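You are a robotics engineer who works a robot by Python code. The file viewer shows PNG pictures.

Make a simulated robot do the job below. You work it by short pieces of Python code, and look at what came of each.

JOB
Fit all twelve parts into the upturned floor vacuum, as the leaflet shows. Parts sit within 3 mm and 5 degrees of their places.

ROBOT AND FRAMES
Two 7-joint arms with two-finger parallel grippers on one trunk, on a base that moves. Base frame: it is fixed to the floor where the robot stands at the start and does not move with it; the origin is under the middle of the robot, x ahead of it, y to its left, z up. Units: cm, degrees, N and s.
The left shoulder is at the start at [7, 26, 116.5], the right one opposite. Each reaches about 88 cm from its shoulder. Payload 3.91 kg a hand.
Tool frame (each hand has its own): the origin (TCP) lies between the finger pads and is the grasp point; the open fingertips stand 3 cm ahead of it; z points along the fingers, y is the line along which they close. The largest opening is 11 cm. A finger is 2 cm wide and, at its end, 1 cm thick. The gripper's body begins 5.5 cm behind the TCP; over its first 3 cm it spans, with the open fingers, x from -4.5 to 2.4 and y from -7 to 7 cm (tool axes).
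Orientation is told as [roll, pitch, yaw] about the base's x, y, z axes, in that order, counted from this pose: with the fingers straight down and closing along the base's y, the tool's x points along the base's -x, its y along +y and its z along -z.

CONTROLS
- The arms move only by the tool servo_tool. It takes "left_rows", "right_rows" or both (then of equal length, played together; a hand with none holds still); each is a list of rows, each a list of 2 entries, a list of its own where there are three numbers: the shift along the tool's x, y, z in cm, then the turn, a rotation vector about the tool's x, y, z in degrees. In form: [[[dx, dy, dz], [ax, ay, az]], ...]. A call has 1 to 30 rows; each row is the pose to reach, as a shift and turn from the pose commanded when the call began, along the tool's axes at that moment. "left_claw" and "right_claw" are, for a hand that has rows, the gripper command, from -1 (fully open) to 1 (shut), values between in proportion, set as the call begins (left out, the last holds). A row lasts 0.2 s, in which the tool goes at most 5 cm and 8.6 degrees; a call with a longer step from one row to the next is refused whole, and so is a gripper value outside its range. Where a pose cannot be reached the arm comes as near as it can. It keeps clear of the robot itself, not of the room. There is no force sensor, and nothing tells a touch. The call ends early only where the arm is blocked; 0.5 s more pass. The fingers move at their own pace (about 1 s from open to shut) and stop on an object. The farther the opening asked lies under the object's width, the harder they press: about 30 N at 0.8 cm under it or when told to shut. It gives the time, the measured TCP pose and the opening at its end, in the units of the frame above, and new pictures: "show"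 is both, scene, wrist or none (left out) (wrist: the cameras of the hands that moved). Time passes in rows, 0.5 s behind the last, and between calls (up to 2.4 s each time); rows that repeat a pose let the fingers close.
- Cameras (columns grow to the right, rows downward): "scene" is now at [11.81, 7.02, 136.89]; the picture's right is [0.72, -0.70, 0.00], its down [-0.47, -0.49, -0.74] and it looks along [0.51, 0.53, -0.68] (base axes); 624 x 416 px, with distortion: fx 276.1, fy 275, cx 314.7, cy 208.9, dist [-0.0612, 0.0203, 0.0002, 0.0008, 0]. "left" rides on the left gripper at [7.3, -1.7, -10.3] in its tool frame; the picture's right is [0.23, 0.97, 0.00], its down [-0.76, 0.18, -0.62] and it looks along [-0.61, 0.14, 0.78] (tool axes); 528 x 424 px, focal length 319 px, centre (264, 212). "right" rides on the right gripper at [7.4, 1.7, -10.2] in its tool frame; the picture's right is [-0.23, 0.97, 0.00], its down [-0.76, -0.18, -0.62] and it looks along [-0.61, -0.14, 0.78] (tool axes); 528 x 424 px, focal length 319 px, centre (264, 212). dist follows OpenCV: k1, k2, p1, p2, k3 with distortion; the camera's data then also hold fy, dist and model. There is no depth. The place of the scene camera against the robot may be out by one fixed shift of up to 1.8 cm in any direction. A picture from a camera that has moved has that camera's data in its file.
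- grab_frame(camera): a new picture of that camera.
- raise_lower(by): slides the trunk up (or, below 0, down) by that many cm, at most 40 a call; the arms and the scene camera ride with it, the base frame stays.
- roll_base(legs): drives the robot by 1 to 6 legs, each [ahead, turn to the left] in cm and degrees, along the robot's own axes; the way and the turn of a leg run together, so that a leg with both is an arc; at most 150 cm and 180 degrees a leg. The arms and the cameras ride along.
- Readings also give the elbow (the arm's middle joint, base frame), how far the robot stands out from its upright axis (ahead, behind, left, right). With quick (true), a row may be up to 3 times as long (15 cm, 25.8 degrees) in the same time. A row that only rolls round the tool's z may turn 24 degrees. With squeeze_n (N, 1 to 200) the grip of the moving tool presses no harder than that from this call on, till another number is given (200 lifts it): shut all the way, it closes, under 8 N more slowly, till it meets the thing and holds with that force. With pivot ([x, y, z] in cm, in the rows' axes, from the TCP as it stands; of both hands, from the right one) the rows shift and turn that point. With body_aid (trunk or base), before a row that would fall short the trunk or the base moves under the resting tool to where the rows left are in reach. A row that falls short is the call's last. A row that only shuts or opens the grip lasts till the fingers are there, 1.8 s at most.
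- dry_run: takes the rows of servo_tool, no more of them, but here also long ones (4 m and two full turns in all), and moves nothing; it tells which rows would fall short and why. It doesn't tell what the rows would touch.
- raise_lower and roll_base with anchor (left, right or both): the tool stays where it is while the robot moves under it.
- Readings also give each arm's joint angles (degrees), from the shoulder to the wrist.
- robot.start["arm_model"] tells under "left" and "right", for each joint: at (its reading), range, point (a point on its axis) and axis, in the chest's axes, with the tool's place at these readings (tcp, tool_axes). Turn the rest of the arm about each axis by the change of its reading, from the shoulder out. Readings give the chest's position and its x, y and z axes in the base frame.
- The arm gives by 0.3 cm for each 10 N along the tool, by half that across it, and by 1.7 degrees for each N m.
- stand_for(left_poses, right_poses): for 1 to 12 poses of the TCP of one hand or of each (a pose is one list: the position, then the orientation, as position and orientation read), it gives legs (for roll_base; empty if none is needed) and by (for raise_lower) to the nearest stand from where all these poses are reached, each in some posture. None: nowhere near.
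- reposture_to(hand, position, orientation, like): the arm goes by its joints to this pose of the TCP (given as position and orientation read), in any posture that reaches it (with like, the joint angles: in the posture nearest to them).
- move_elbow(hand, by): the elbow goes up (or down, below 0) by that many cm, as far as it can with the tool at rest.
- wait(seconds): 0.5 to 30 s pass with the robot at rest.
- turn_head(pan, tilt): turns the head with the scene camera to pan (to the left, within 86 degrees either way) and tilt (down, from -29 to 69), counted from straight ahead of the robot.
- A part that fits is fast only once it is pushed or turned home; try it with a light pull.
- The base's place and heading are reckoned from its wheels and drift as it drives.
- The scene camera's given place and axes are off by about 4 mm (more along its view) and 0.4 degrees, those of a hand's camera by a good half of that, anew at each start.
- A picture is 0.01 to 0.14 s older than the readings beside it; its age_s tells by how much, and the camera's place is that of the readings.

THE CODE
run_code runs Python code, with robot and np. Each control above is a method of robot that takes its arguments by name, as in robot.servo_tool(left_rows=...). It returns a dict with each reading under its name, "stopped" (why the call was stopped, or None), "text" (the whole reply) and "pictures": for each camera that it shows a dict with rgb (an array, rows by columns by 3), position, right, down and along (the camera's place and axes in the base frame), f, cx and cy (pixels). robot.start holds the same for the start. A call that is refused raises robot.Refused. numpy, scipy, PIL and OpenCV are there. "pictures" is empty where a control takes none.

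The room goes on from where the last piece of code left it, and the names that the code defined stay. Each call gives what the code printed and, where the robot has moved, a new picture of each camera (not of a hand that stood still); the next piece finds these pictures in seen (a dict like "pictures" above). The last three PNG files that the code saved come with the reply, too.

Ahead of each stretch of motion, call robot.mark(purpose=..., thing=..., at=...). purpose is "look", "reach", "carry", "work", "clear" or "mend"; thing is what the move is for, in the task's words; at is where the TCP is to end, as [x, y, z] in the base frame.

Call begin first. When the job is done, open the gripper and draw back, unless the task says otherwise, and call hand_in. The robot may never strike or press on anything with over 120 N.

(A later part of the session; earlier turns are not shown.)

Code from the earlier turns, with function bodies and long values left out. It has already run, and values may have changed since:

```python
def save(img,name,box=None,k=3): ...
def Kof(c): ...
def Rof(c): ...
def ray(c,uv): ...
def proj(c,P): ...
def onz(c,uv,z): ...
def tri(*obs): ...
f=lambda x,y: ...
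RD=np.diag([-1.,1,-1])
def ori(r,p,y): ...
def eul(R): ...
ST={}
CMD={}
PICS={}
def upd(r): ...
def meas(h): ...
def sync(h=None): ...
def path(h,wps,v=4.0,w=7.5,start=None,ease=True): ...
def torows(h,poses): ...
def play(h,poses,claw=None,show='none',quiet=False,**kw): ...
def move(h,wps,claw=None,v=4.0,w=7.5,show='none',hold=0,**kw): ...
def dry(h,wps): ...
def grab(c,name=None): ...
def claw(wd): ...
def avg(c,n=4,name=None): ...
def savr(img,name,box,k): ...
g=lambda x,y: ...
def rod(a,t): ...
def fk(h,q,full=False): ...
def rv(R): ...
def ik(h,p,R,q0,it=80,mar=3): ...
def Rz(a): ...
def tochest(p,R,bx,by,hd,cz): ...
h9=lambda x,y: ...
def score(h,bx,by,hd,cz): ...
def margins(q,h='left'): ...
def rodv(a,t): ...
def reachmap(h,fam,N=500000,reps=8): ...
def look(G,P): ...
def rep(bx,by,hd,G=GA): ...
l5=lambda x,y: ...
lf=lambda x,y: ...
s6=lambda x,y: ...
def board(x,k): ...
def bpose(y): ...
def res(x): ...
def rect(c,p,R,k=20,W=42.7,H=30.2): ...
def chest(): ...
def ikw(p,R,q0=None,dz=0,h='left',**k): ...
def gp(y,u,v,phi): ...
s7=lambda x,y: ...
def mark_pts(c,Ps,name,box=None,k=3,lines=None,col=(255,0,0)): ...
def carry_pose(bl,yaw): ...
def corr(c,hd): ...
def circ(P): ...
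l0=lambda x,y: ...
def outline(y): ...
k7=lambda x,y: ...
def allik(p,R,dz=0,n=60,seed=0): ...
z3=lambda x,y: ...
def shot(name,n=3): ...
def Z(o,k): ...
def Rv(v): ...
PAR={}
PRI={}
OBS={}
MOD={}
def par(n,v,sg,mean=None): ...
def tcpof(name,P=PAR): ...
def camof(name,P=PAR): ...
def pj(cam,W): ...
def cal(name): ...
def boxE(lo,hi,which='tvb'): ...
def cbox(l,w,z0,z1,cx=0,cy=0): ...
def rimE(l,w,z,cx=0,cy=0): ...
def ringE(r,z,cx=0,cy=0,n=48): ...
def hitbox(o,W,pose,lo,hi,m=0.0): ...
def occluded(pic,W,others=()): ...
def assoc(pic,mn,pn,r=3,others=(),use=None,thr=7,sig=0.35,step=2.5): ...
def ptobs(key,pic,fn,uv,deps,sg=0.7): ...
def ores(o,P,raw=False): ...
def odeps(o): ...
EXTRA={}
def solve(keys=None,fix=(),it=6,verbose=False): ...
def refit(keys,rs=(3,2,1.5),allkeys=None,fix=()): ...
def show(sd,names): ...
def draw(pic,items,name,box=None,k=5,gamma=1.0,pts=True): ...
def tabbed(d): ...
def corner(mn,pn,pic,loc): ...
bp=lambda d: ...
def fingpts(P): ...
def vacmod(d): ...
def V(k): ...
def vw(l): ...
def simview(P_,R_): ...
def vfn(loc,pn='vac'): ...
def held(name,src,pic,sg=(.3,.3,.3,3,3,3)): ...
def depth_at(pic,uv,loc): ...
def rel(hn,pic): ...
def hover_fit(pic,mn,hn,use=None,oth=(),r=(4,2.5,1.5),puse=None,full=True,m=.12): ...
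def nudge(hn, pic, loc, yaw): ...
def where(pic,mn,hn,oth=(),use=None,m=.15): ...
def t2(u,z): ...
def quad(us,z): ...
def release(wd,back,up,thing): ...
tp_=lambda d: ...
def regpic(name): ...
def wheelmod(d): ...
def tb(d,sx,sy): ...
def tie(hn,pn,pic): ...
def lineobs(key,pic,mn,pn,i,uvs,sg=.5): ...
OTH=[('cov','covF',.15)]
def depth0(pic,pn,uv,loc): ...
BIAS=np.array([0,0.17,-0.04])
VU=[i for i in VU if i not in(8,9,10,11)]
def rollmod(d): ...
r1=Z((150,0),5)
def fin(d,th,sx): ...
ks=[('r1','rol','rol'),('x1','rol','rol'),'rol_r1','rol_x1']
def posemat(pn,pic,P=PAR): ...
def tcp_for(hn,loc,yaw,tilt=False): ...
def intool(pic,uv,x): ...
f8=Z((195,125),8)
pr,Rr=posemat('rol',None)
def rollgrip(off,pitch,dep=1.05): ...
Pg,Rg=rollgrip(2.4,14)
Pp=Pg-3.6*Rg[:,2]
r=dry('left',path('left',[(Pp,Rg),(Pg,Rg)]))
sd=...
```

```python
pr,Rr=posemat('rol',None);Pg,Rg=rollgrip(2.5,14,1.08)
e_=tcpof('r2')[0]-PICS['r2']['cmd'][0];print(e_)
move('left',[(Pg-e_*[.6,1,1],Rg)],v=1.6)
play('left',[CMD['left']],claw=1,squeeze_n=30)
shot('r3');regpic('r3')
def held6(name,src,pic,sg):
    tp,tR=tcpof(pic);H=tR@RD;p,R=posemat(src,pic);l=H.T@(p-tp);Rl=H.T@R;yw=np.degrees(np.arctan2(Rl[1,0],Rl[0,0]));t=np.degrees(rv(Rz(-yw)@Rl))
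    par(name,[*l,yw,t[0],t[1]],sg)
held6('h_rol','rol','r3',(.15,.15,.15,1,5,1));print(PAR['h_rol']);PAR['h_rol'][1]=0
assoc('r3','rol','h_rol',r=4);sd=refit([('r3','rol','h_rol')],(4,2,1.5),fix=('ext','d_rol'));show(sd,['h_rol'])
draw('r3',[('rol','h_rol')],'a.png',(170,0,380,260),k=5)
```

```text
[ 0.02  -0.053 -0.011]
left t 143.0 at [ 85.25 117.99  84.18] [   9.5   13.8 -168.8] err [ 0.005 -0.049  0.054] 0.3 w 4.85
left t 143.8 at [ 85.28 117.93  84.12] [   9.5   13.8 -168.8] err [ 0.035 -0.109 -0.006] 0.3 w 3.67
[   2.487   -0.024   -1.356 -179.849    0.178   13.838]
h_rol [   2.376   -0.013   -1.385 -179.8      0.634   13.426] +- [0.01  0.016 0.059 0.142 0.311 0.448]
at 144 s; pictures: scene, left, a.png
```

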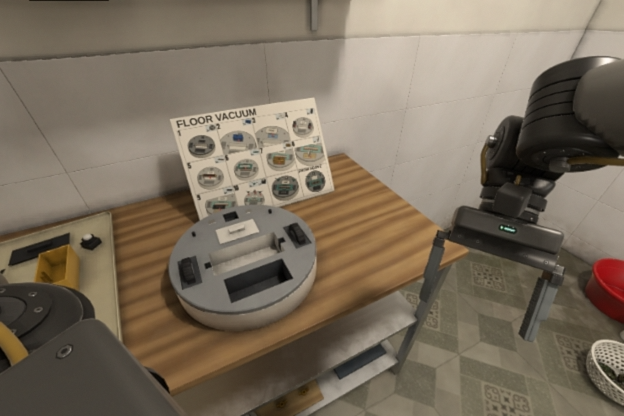

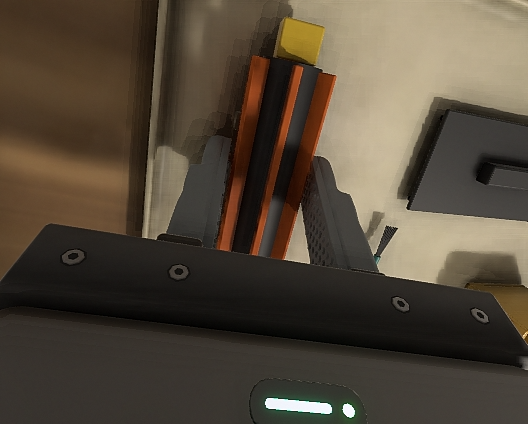

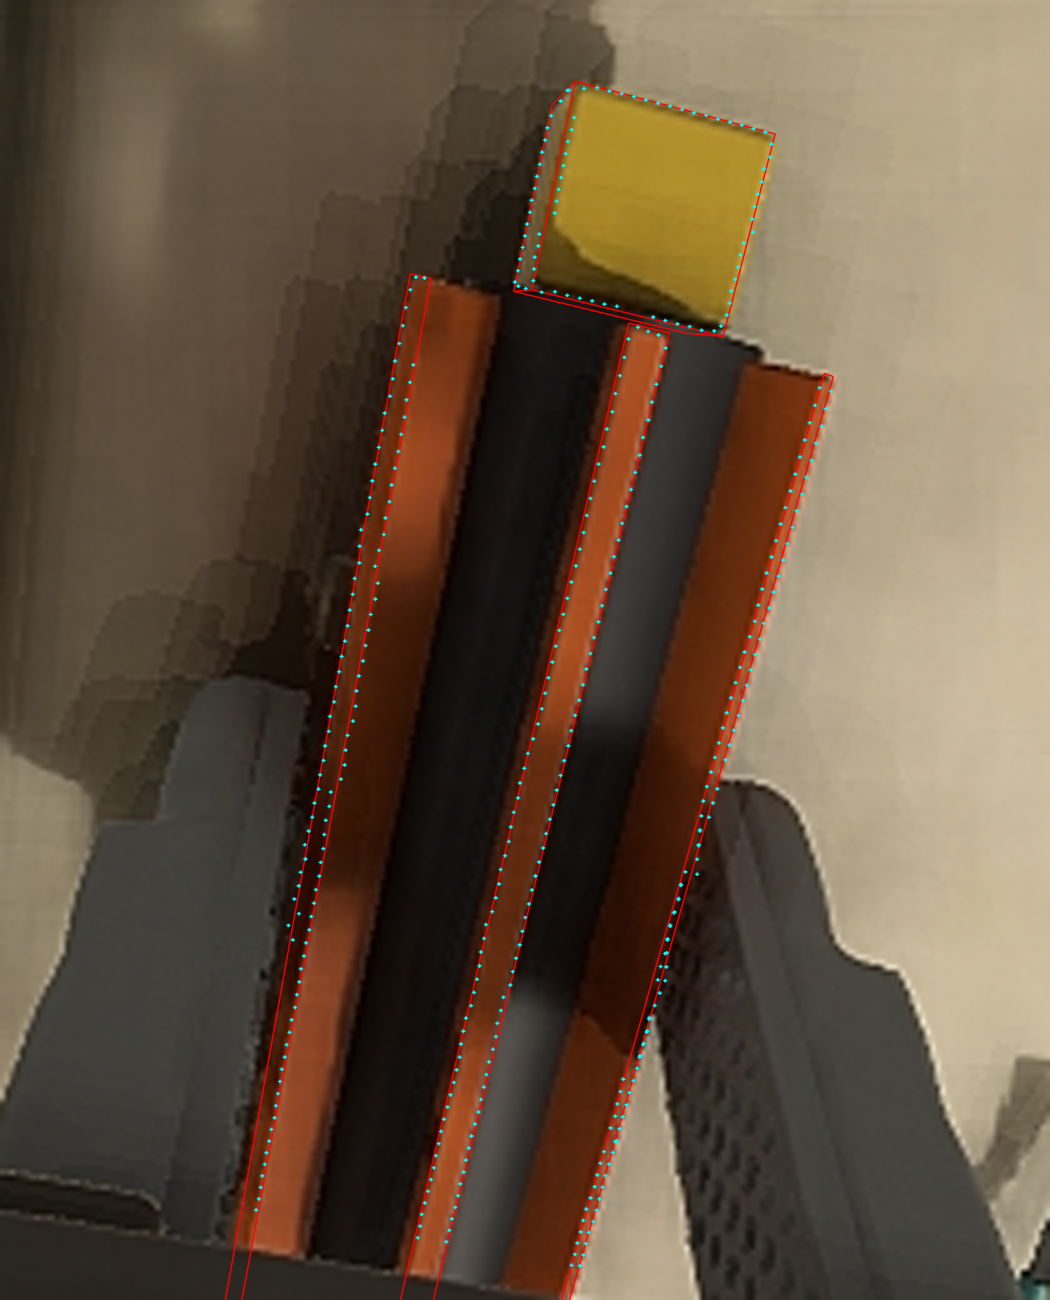

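```python
tie('h_rol','rol','r3');PRI['h_rol'][1][5]=.25
sd=refit([('r3','rol','h_rol')],(1.5,),allkeys=ks+[('r2','rol','rol'),('r3','rol','h_rol')],fix=('ext','p_x1'));show(sd,['h_rol','d_rol'])
P_,R2=tcp_for('h_rol',[V('rox'),0,1.35],90,True);P_=P_+BIAS*.6;print(P_,eul(R2))
p,R=CMD['left'];Rm=Rz(-40)@R2
wps=[(p+[0,0,4],R),([78,105,94.5],Rz(-70)@R2),([66,80,96],Rz(-15)@R2),(P_+[0,4,5],R2),(P_+[0,0,4.2],R2),(P_+[0,0,2.0],R2)]
ps=path('left',wps)+[(P_+[0,0,d],R2) for d in(1.0,0.3,0)]
r=dry('left',ps[:28]);print(len(ps))
for d in(0,-3.5):print(ikw(P_+[0,0,d],R2,[-40,130,20,120,-55,10,120]))
```

```text
h_rol [   2.388   -0.021   -1.374 -179.912    0.813   13.769] +- [0.023 0.015 0.059 0.121 0.312 0.221]
d_rol [17.522  1.52  14.754  1.15  14.524  1.867  0.289] +- [0.038 0.009 0.036 0.2   0.037 0.008 0.009]
[61.879 56.476 90.347] [  0.807  13.769 -86.071]
every row is in reach
23
(array([-41.775, 136.038,  23.292, 126.316, -60.588,  18.883, 126.312]), np.float64(2.9908264253036583e-05))
(array([-47.592, 135.935,  23.092, 125.414, -58.02 ,  14.051, 126.84 ]), np.float64(3.128461207164961e-05))
at 144 s; pictures: scene
```

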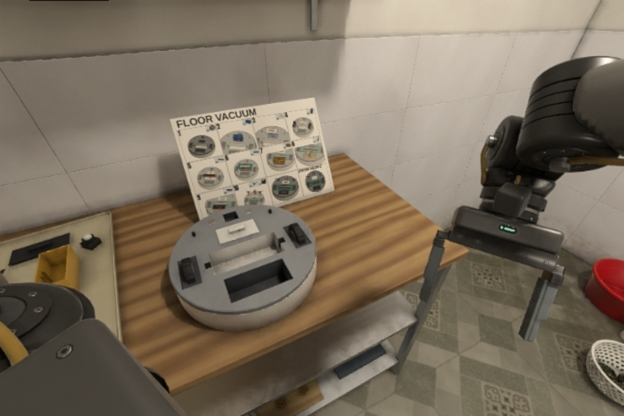

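```python
P_,R2=tcp_for('h_rol',[V('rox'),0,2.1],90,True);P_=P_+BIAS*.6
wps=[(p+[0,0,4],R),([78,105,94.5],Rz(-70)@R2),([66,80,96],Rz(-15)@R2),(P_+[0,4,4.2],R2),(P_+[0,0,3.4],R2),(P_+[0,0,2.0],R2)]
ps=path('left',wps)+[(P_+[0,0,d],R2) for d in(1.0,0.3,0)]
robot.mark(purpose='carry',thing='roller brush',at=(P_-[0,0,4]).round(1).tolist())
play('left',ps);print(ST['left_joint angles'])
del EXTRA['tie_h_rol'];par('h_rol2',PAR['h_rol'],(.05,.05,.05,.2,1,.4))
sd=hover_fit('r4','rol','h_rol2',oth=OTH,m=.6,r=(4,2.5,1.5),full=False);print(V('rox'))
draw('r4',[('vac','vac'),('rol','h_rol2')],'a.png',(130,0,450,260),k=4,gamma=.8)
```

```text
left t 148.8 at [61.9  56.61 90.92] [  0.9  13.7 -86.1] err [ 0.021  0.134 -0.177] 0.1 w 3.67
[-40.2, 136.2, 23.0, 126.8, -60.7, 19.8, 126.4]
held [   2.386   -0.028   -1.346 -179.88     0.725   13.591] 
rel [-1.215  0.11   2.036] [-0.171 -0.079 90.024] pic [-0.018 -0.039  0.007  0.001 -0.     0.005]
-1.2000002906039478
at 149 s; pictures: scene, left, a.png
```

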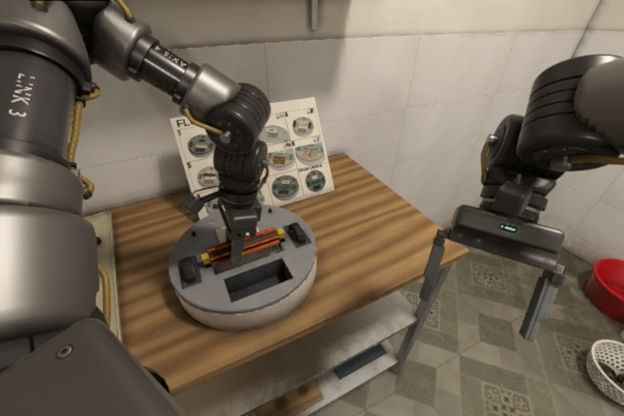

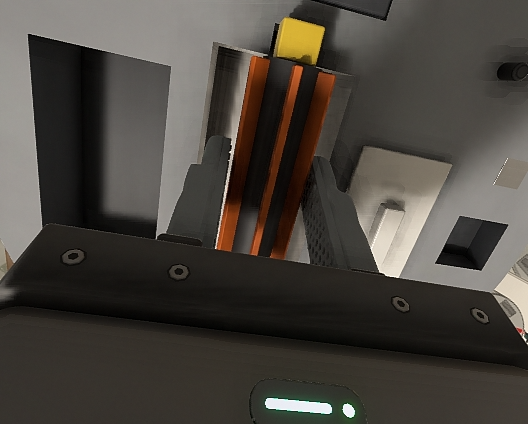

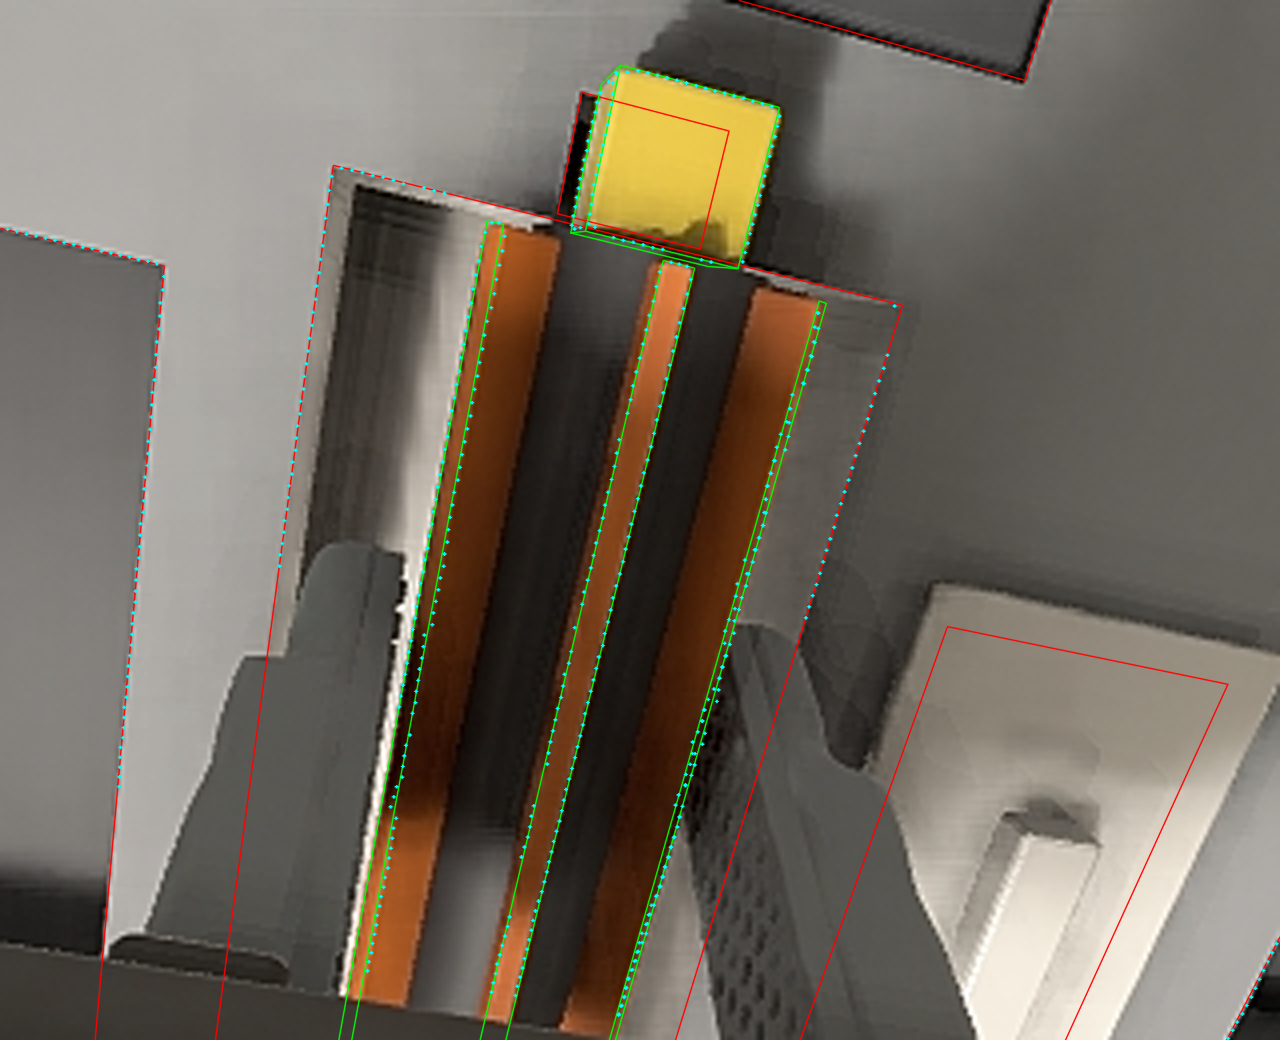

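```python
f_=lambda z:nudge('h_rol2','r4',[V('rox'),0,z],90)
play('left',[f_(z) for z in(1.7,1.2,0.85,0.5,0.1)])
where('r5','rol','h_rol2',oth=OTH,m=.6)
par('h_rol3',PAR['h_rol2'],(.1,.1,.1,.5,3,2));assoc('r5','rol','h_rol3',r=2,use=[3,0,6]+list(range(24,36)));refit([('r5','rol','h_rol3')],(2,1.5),fix=('ext','d_rol','p_r5'));print(PAR['h_rol3'])
draw('r5',[('vac','vac'),('rol','h_rol2')],'a.png',(130,0,450,260),k=4,gamma=.8)
```

```text
left t 150.3 at [61.73 56.28 89.06] [  0.9  13.7 -86. ] err [-0.172 -0.087 -0.101] 0.1 w 3.67
rel [-1.295 -0.047  0.052] [-0.205 -0.137 90.065] tcp-cmd [-0.113 -0.041 -0.116] pic [-0.002 -0.026 -0.01 ]
[   2.383   -0.013   -1.294 -179.748    0.1     13.652]
at 150 s; pictures: scene, left, a.png
```

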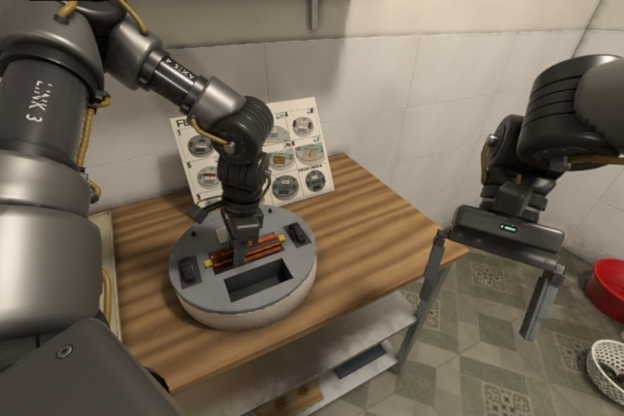

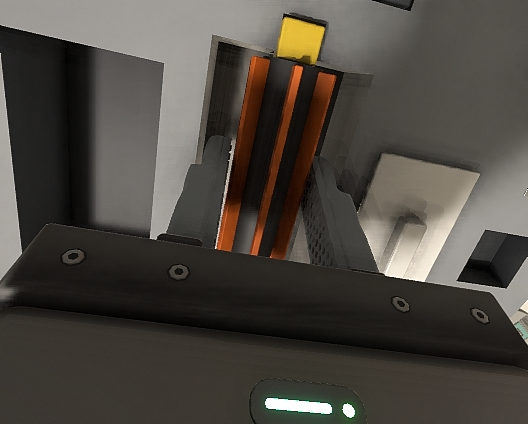

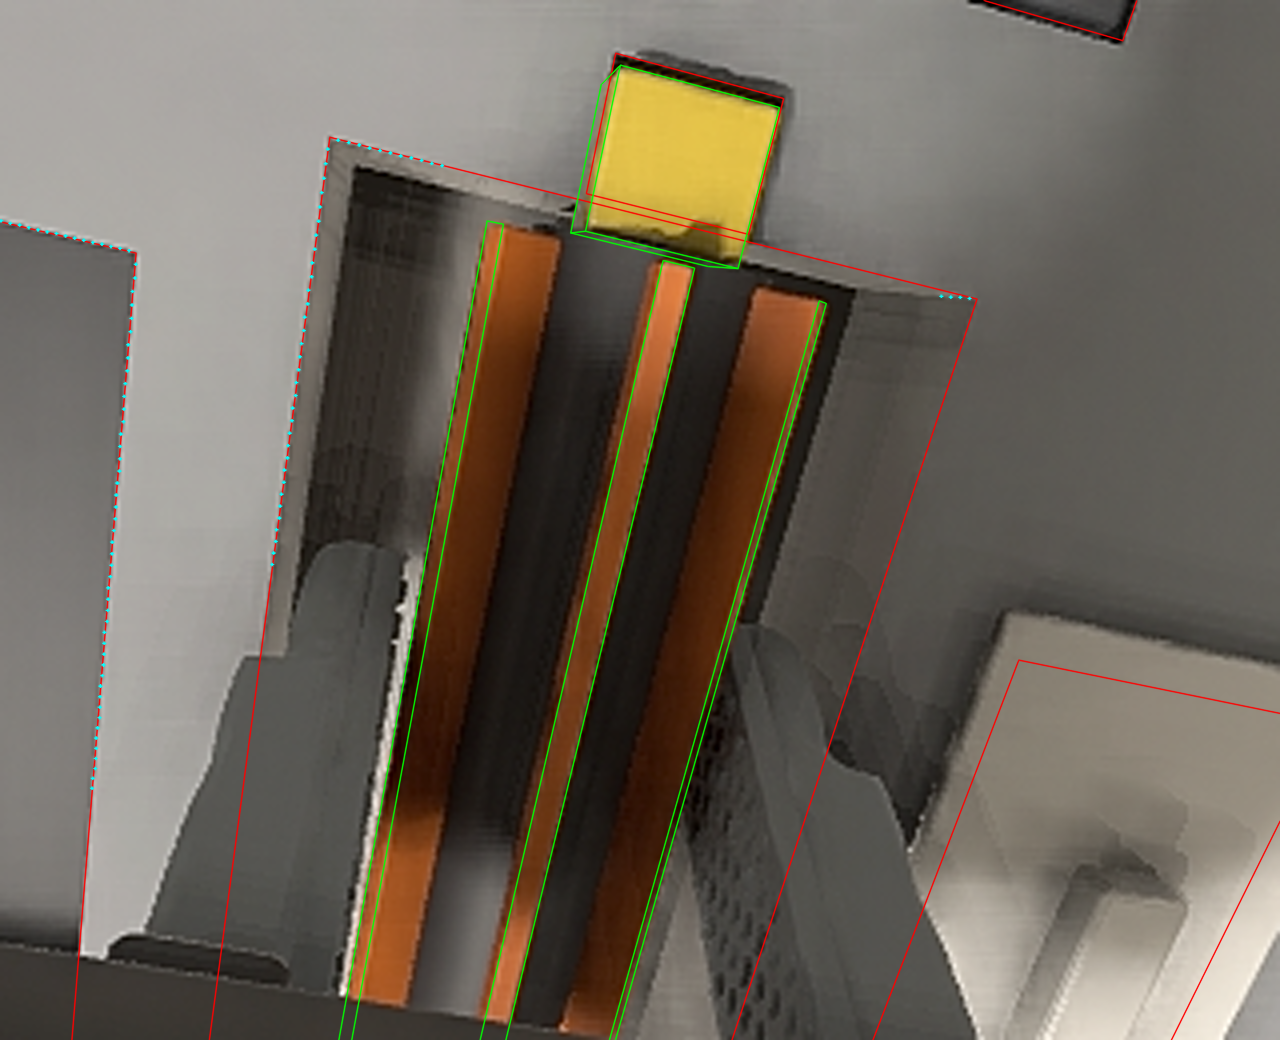

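```python
del OBS[('r5','rol','h_rol3')]
f_=lambda z:nudge('h_rol2','r5',[V('rox')-.01,0,z],90)
play('left',[f_(z) for z in(-0.4,-1.0,-1.5,-1.9,-2.2)])
where('r6','rol','h_rol2',oth=OTH,m=.6)
par('h_rol3',PAR['h_rol2'],(.1,.1,.1,.5,3,2));assoc('r6','rol','h_rol3',r=2,use=list(range(24,36)));refit([('r6','rol','h_rol3')],(2,1.5),fix=('ext','d_rol','p_r6'));print(PAR['h_rol3']);del OBS[('r6','rol','h_rol3')]
draw('r6',[('vac','vac'),('rol','h_rol2')],'a.png',(130,0,450,260),k=4,gamma=.8)
```

```text
left t 151.6 at [61.9  56.51 87.13] [  1.   13.8 -86. ] err [-0.086  0.09   0.221] 0.2 w 3.67
rel [-1.186  0.015 -1.894] [-0.187 -0.263 90.027] tcp-cmd [-0.09  -0.028  0.194] pic [ 0.006 -0.027  0.068]
[   2.378   -0.025   -1.292 -179.895    0.06    13.519]
at 152 s; pictures: scene, left, a.png
```

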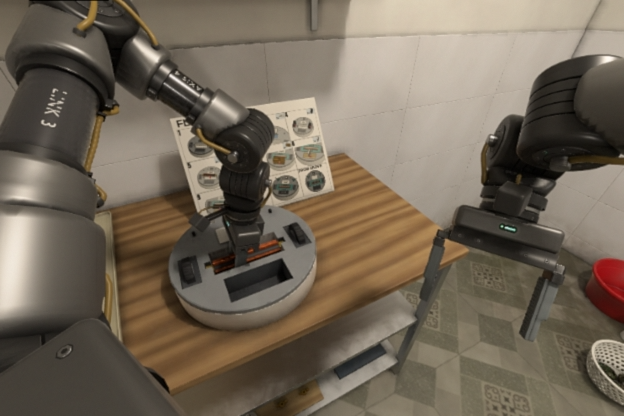

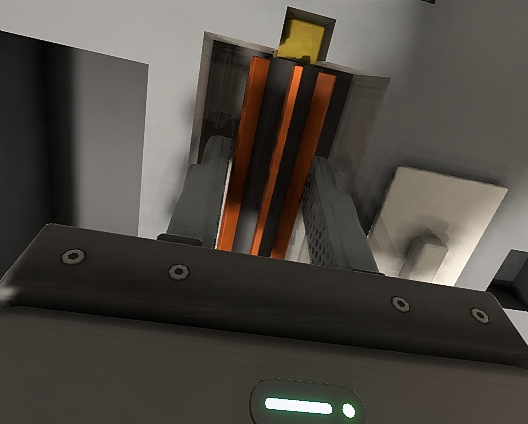

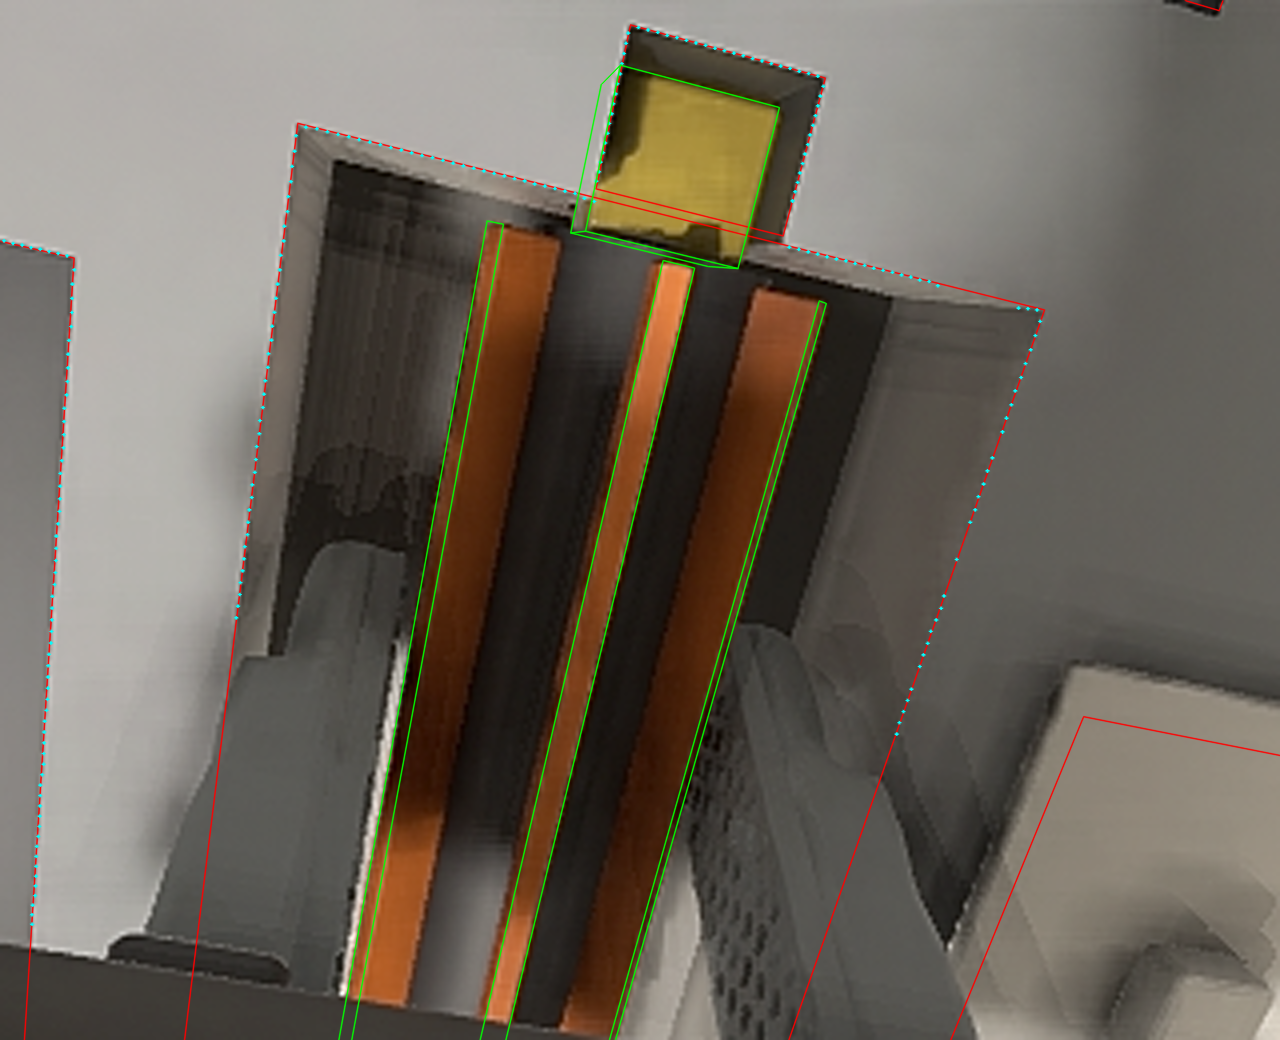

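```python
par('rolF',[*vw([V('rox'),0,-1.9]),PAR['vac'][3]+90],.2)
p,R=CMD['left'];robot.mark(purpose='clear',thing='roller brush',at=(p+[0,0,6]).round(1).tolist())
play('left',[(p+[0,0,0.25],R)],claw=claw(4.02));
play('left',[(p+[0,0,d],R) for d in(0.7,1.6,3.0,4.8,6.3,7.0)])
shot('r7');regpic('r7');assoc('r7','vac','vac',r=3,others=OTH,use=VU);refit([('r7','vac','vac')],(3,1.5),fix=('ext','vac','d_vac'))
par('rolC',[*PAR['rolF'],0,0],[1,1,1,2,10,2]);assoc('r7','rol','rolC',r=3,use=list(range(24,36)));refit([('r7','rol','rolC')],(3,1.5),fix=('ext','d_rol','p_r7'));print(rel('rolC','r7'),PAR['p_r7']);del OBS[('r7','rol','rolC')]
draw('r7',[('vac','vac'),('rol','rolC')],'a.png',(130,0,450,260),k=4,gamma=.8)
p,R=CMD['left'];R_=ori(0,0,-81)
for tg in([57,108.3,96],[58,107,94],[57,105,92]):
    dry('left',path('left',[([65,85,95],R_),(tg,R_),([56.5,103,84.3],R_)]))
```

```text
left t 152.2 at [61.89 56.51 87.13] [  0.9  13.8 -86.1] err [-0.096  0.09  -0.029] 0.1 w 3.82
left t 153.9 at [61.97 56.53 93.7 ] [  1.   13.7 -86. ] err [-0.016  0.11  -0.209] 0.2 w 3.99
(array([-1.222,  0.016, -1.699]), array([ 0.456, -0.334, 89.922])) [-0.071 -0.083  0.017 -0.008  0.051  0.009]
left hand would fall short: row 12, 13, 14, 15, 16, 17, 18 (row 12: joint 2, 5 at its end (1 is at the shoulder); short by 1.1 cm and 0.0 degrees; another posture of the arm reaches the last pose; with body_aid the robot looks for a place from which the rows are in reach)
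left hand would fall short: row 13, 14, 15, 16, 17 (row 13: joint 2, 5 at its end (1 is at the shoulder); short by 4.0 cm and 0.0 degrees; another posture of the arm reaches the last pose; with body_aid the robot looks for a place from which the rows are in reach)
left hand would fall short: row 12, 13, 14, 15, 16 (row 12: joint 2, 5 at its end (1 is at the shoulder); short by 0.6 cm and 0.0 degrees; another posture of the arm reaches the last pose; with body_aid the robot looks for a place from which the rows are in reach)
at 154 s; pictures: scene, left, a.png
```

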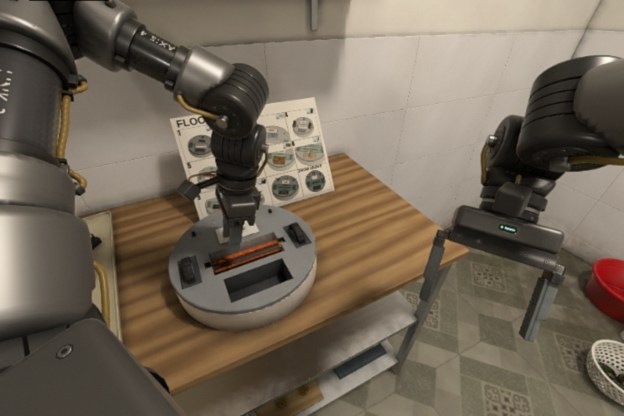

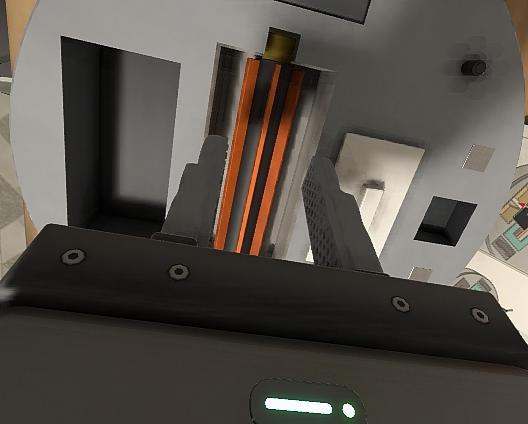

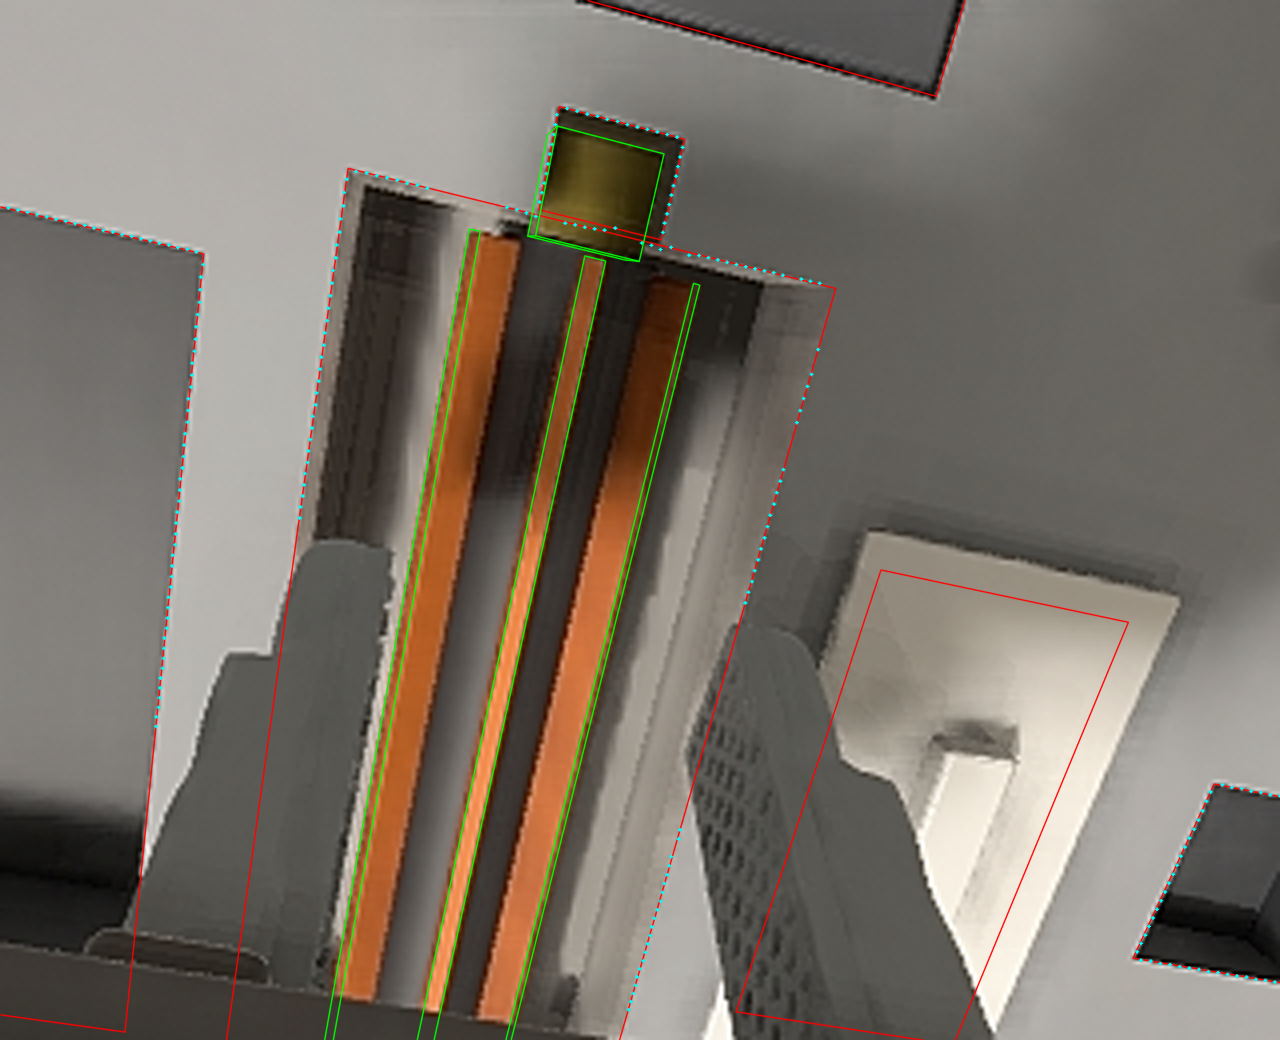

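```python
robot.mark(purpose='reach',thing='brush guard',at=[56.5,103,84.3])
r=robot.raise_lower(by=6.5);upd(r);print(ST['chest position'],ST['left_position'])
CMD['left']=(CMD['left'][0]+[0,0,6.5],CMD['left'][1]);sync('right')
R_=ori(0,0,-81)
for mid,tg in(([65,85,97],[57,108.3,96]),([65,85,95],[58,107,94]),([66,88,94],[58,106,92]),([66,92,93],[57.5,104,90])):
    dry('left',path('left',[(mid,R_),(tg,R_),([56.5,103,84.3],R_)]))
```

```text
[6.95, 66.47, 117.99] [61.97, 56.36, 100.03]
every row is in reach
every row is in reach
every row is in reach
every row is in reach
at 155 s; pictures: scene, right, left
```

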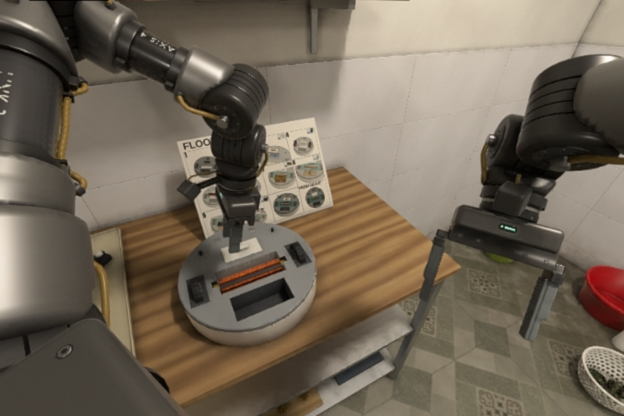

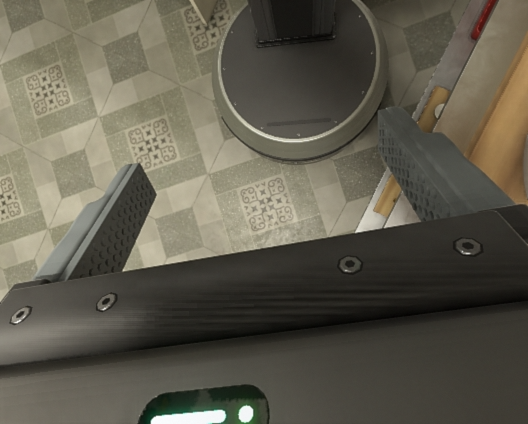

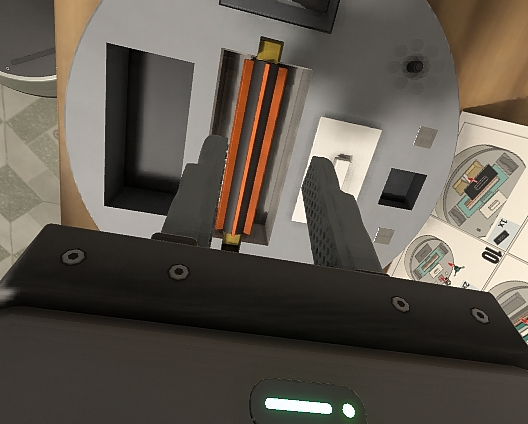

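```python
shot('r8');regpic('r8');assoc('r8','vac','vac',r=3,others=OTH,use=VU);refit([('r8','vac','vac')],(3,1.5),fix=('ext','vac','d_vac'));print(PAR['p_r8'],tcpof('r8')[0]-CMD['left'][0])
assoc('r8','rol','rolC',r=2,use=list(range(24,36)));sd=refit([('r8','rol','rolC')],(2,1.5),allkeys=[('r8','rol','rolC'),('r7','rol','rolC')] if ('r7','rol','rolC') in OBS else None,fix=('ext','d_rol','p_r8','p_r7'));print(rel('rolC','r8'),sd['rolC']);del OBS[('r8','rol','rolC')]
move('left',[([65,85,97],R_),([57,108,96],R_)],claw=claw(9.5));print(ST['left_joint angles'],ST['left_elbow'])
shot('g1');regpic('g1');save(PICS['g1'],'a.png',(130,0,430,260),5)
```

```text
[-0.004  0.029  0.083  0.004 -0.005 -0.009] [-0.017 -0.055 -0.21 ]
(array([-1.233,  0.025, -1.938]), array([ 1.609, -0.278, 89.864])) [0.029 0.039 0.142 0.166 1.033 1.144]
left t 158.7 at [ 56.92 107.94  95.81] [  0.   -0.1 -81.3] err [-0.08 -0.06 -0.19] 0.3 w 9.51
[36.0, 146.6, -113.3, 116.2, -22.6, 18.9, 39.2] [43.0, 101.67, 141.3]
at 159 s; pictures: scene, left, a.png
```

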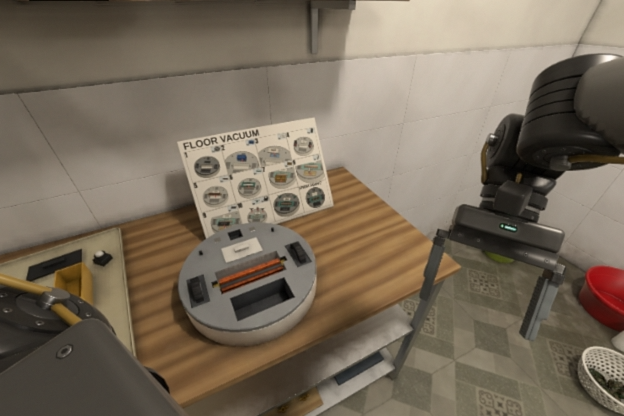

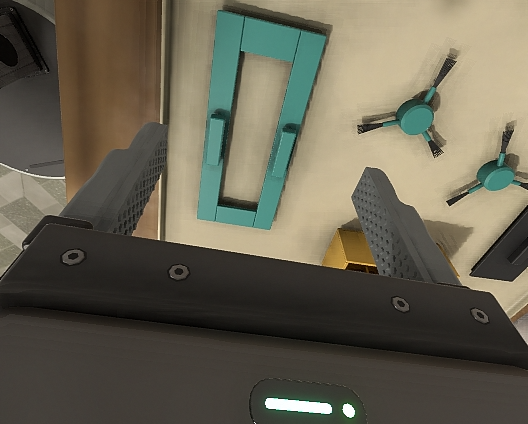

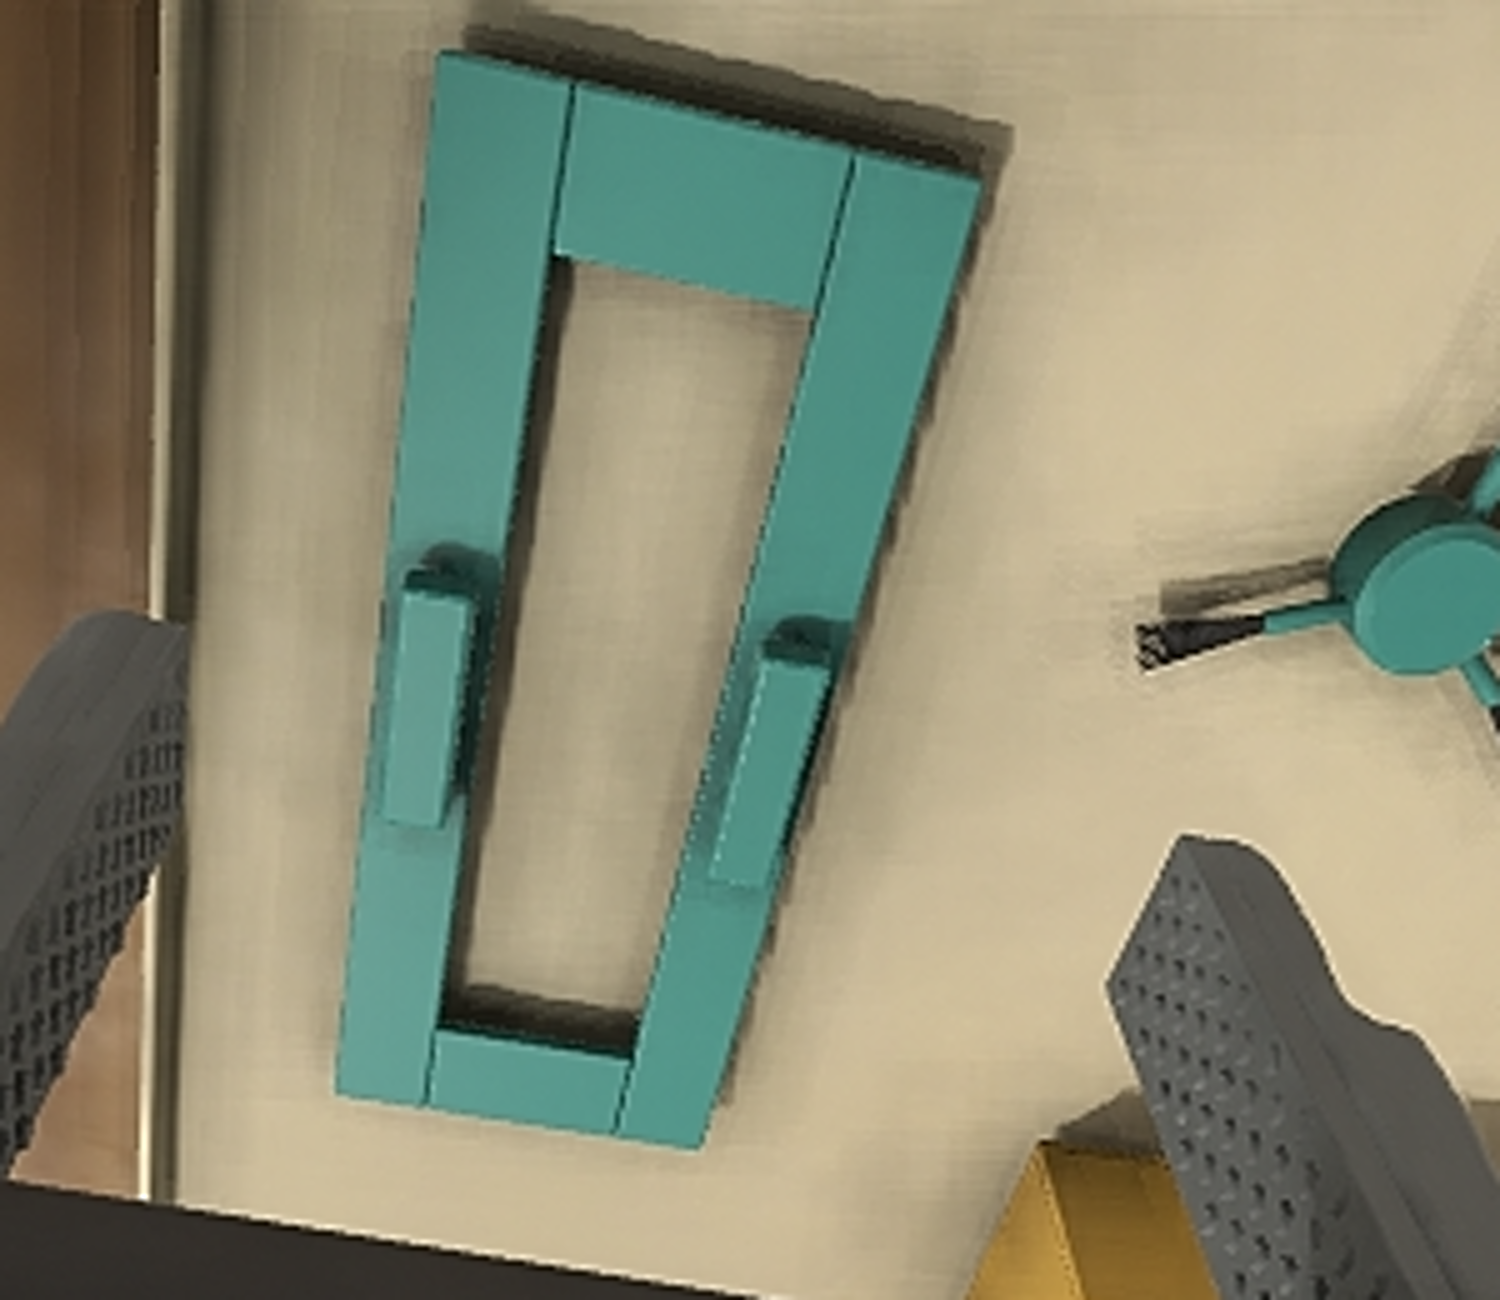

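```python
def guardmod(d):
    L,W,H,li,wi,tl,tw,th,ty=d;E=rimE(L,W,H)+rimE(li,wi,H);S=[]
    for sg in(1,-1):
        b=cbox(tl,tw,H,H+th,0,sg*ty);E+=boxE(*b);S.append(b)
    S+=[cbox(L,(W-wi)/2,0,H,0,sg*(W+wi)/4) for sg in(1,-1)]+[cbox((L-li)/2,W,0,H,sg*(L+li)/4,0) for sg in(1,-1)]
    return E,S
MOD['gua']=guardmod;par('d_gua',[19,7.7,.25,14,4,4,1,.9,2.9],[1,1,.02,1,1,1,.5,.5,.5]);par('gua',[56,102.5,80.9,-81],[3,3,.4,10])
g1=Z((130,0),5)
ptobs('gua_g1','g1',corner('gua','gua','g1',lambda d:[(-d[0]/2,-d[1]/2,d[2]),(-d[0]/2,d[1]/2,d[2]),(d[0]/2,d[1]/2,d[2]),(d[0]/2,-d[1]/2,d[2]),(-d[3]/2,-d[4]/2,d[2]),(-d[3]/2,d[4]/2,d[2]),(d[3]/2,d[4]/2,d[2]),(d[3]/2,-d[4]/2,d[2]),
 (-d[5]/2,-d[8]-d[6]/2,d[2]+d[7]),(-d[5]/2,-d[8]+d[6]/2,d[2]+d[7]),(d[5]/2,-d[8]+d[6]/2,d[2]+d[7]),(-d[5]/2,d[8]+d[6]/2,d[2]+d[7]),(-d[5]/2,d[8]-d[6]/2,d[2]+d[7]),(d[5]/2,d[8]+d[6]/2,d[2]+d[7]),(-d[5]/2,-d[8]-d[6]/2,d[2])]),
 [g1(*u) for u in[(440,50),(981,181),(702,1150),(335,1092),(554,252),(815,311),(632,1059),(437,1028),(402,588),(470,601),(440,826),(828,669),(762,655),(757,888),(407,567)]],['gua','d_gua'],1.5)
solve(['gua_g1'],fix=('ext',),it=12)
GU=list(range(8))+[8+i for i in(0,3,6,9,10,12,15,18,21,22)]
ks=['gua_g1']
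for n,o_ in(('g1',[]),('w1',[('wh','whA',.3)]),('x1',[('wh','whB',.3)]),('c1',[]),('c2',[])):
    assoc(n,'gua','gua',r=4,others=o_,use=GU);ks.append((n,'gua','gua'))
sd=refit(ks,(4,2.5,1.5),fix=('ext','p_c1','p_c2','p_w1'));show(sd,['gua','d_gua','p_g1','p_x1'])
draw('g1',[('gua','gua')],'a.png',(180,0,340,240),k=5);draw('w1',[('gua','gua')],'b.png',(0,120,180,240),k=6);draw('x1',[('gua','gua')],'c.png',(200,150,400,270),k=6)
```

```text
gua [ 57.448 103.055  80.93  -80.163] +- [0.015 0.015 0.028 0.089]
d_gua [18.77   7.806  0.25  14.488  4.04   4.312  1.081  0.891  2.945] +- [0.034 0.019 0.02  0.035 0.025 0.022 0.017 0.018 0.009]
p_g1 [-0.005  0.045 -0.012  0.023 -0.    -0.009] +- [0.031 0.038 0.041 0.087 0.092 0.083]
p_x1 [ 0.053 -0.039 -0.013  0.007  0.     0.053] +- [0.041 0.035 0.046 0.092 0.09  0.09 ]
at 159 s; pictures: a.png, b.png, c.png
```

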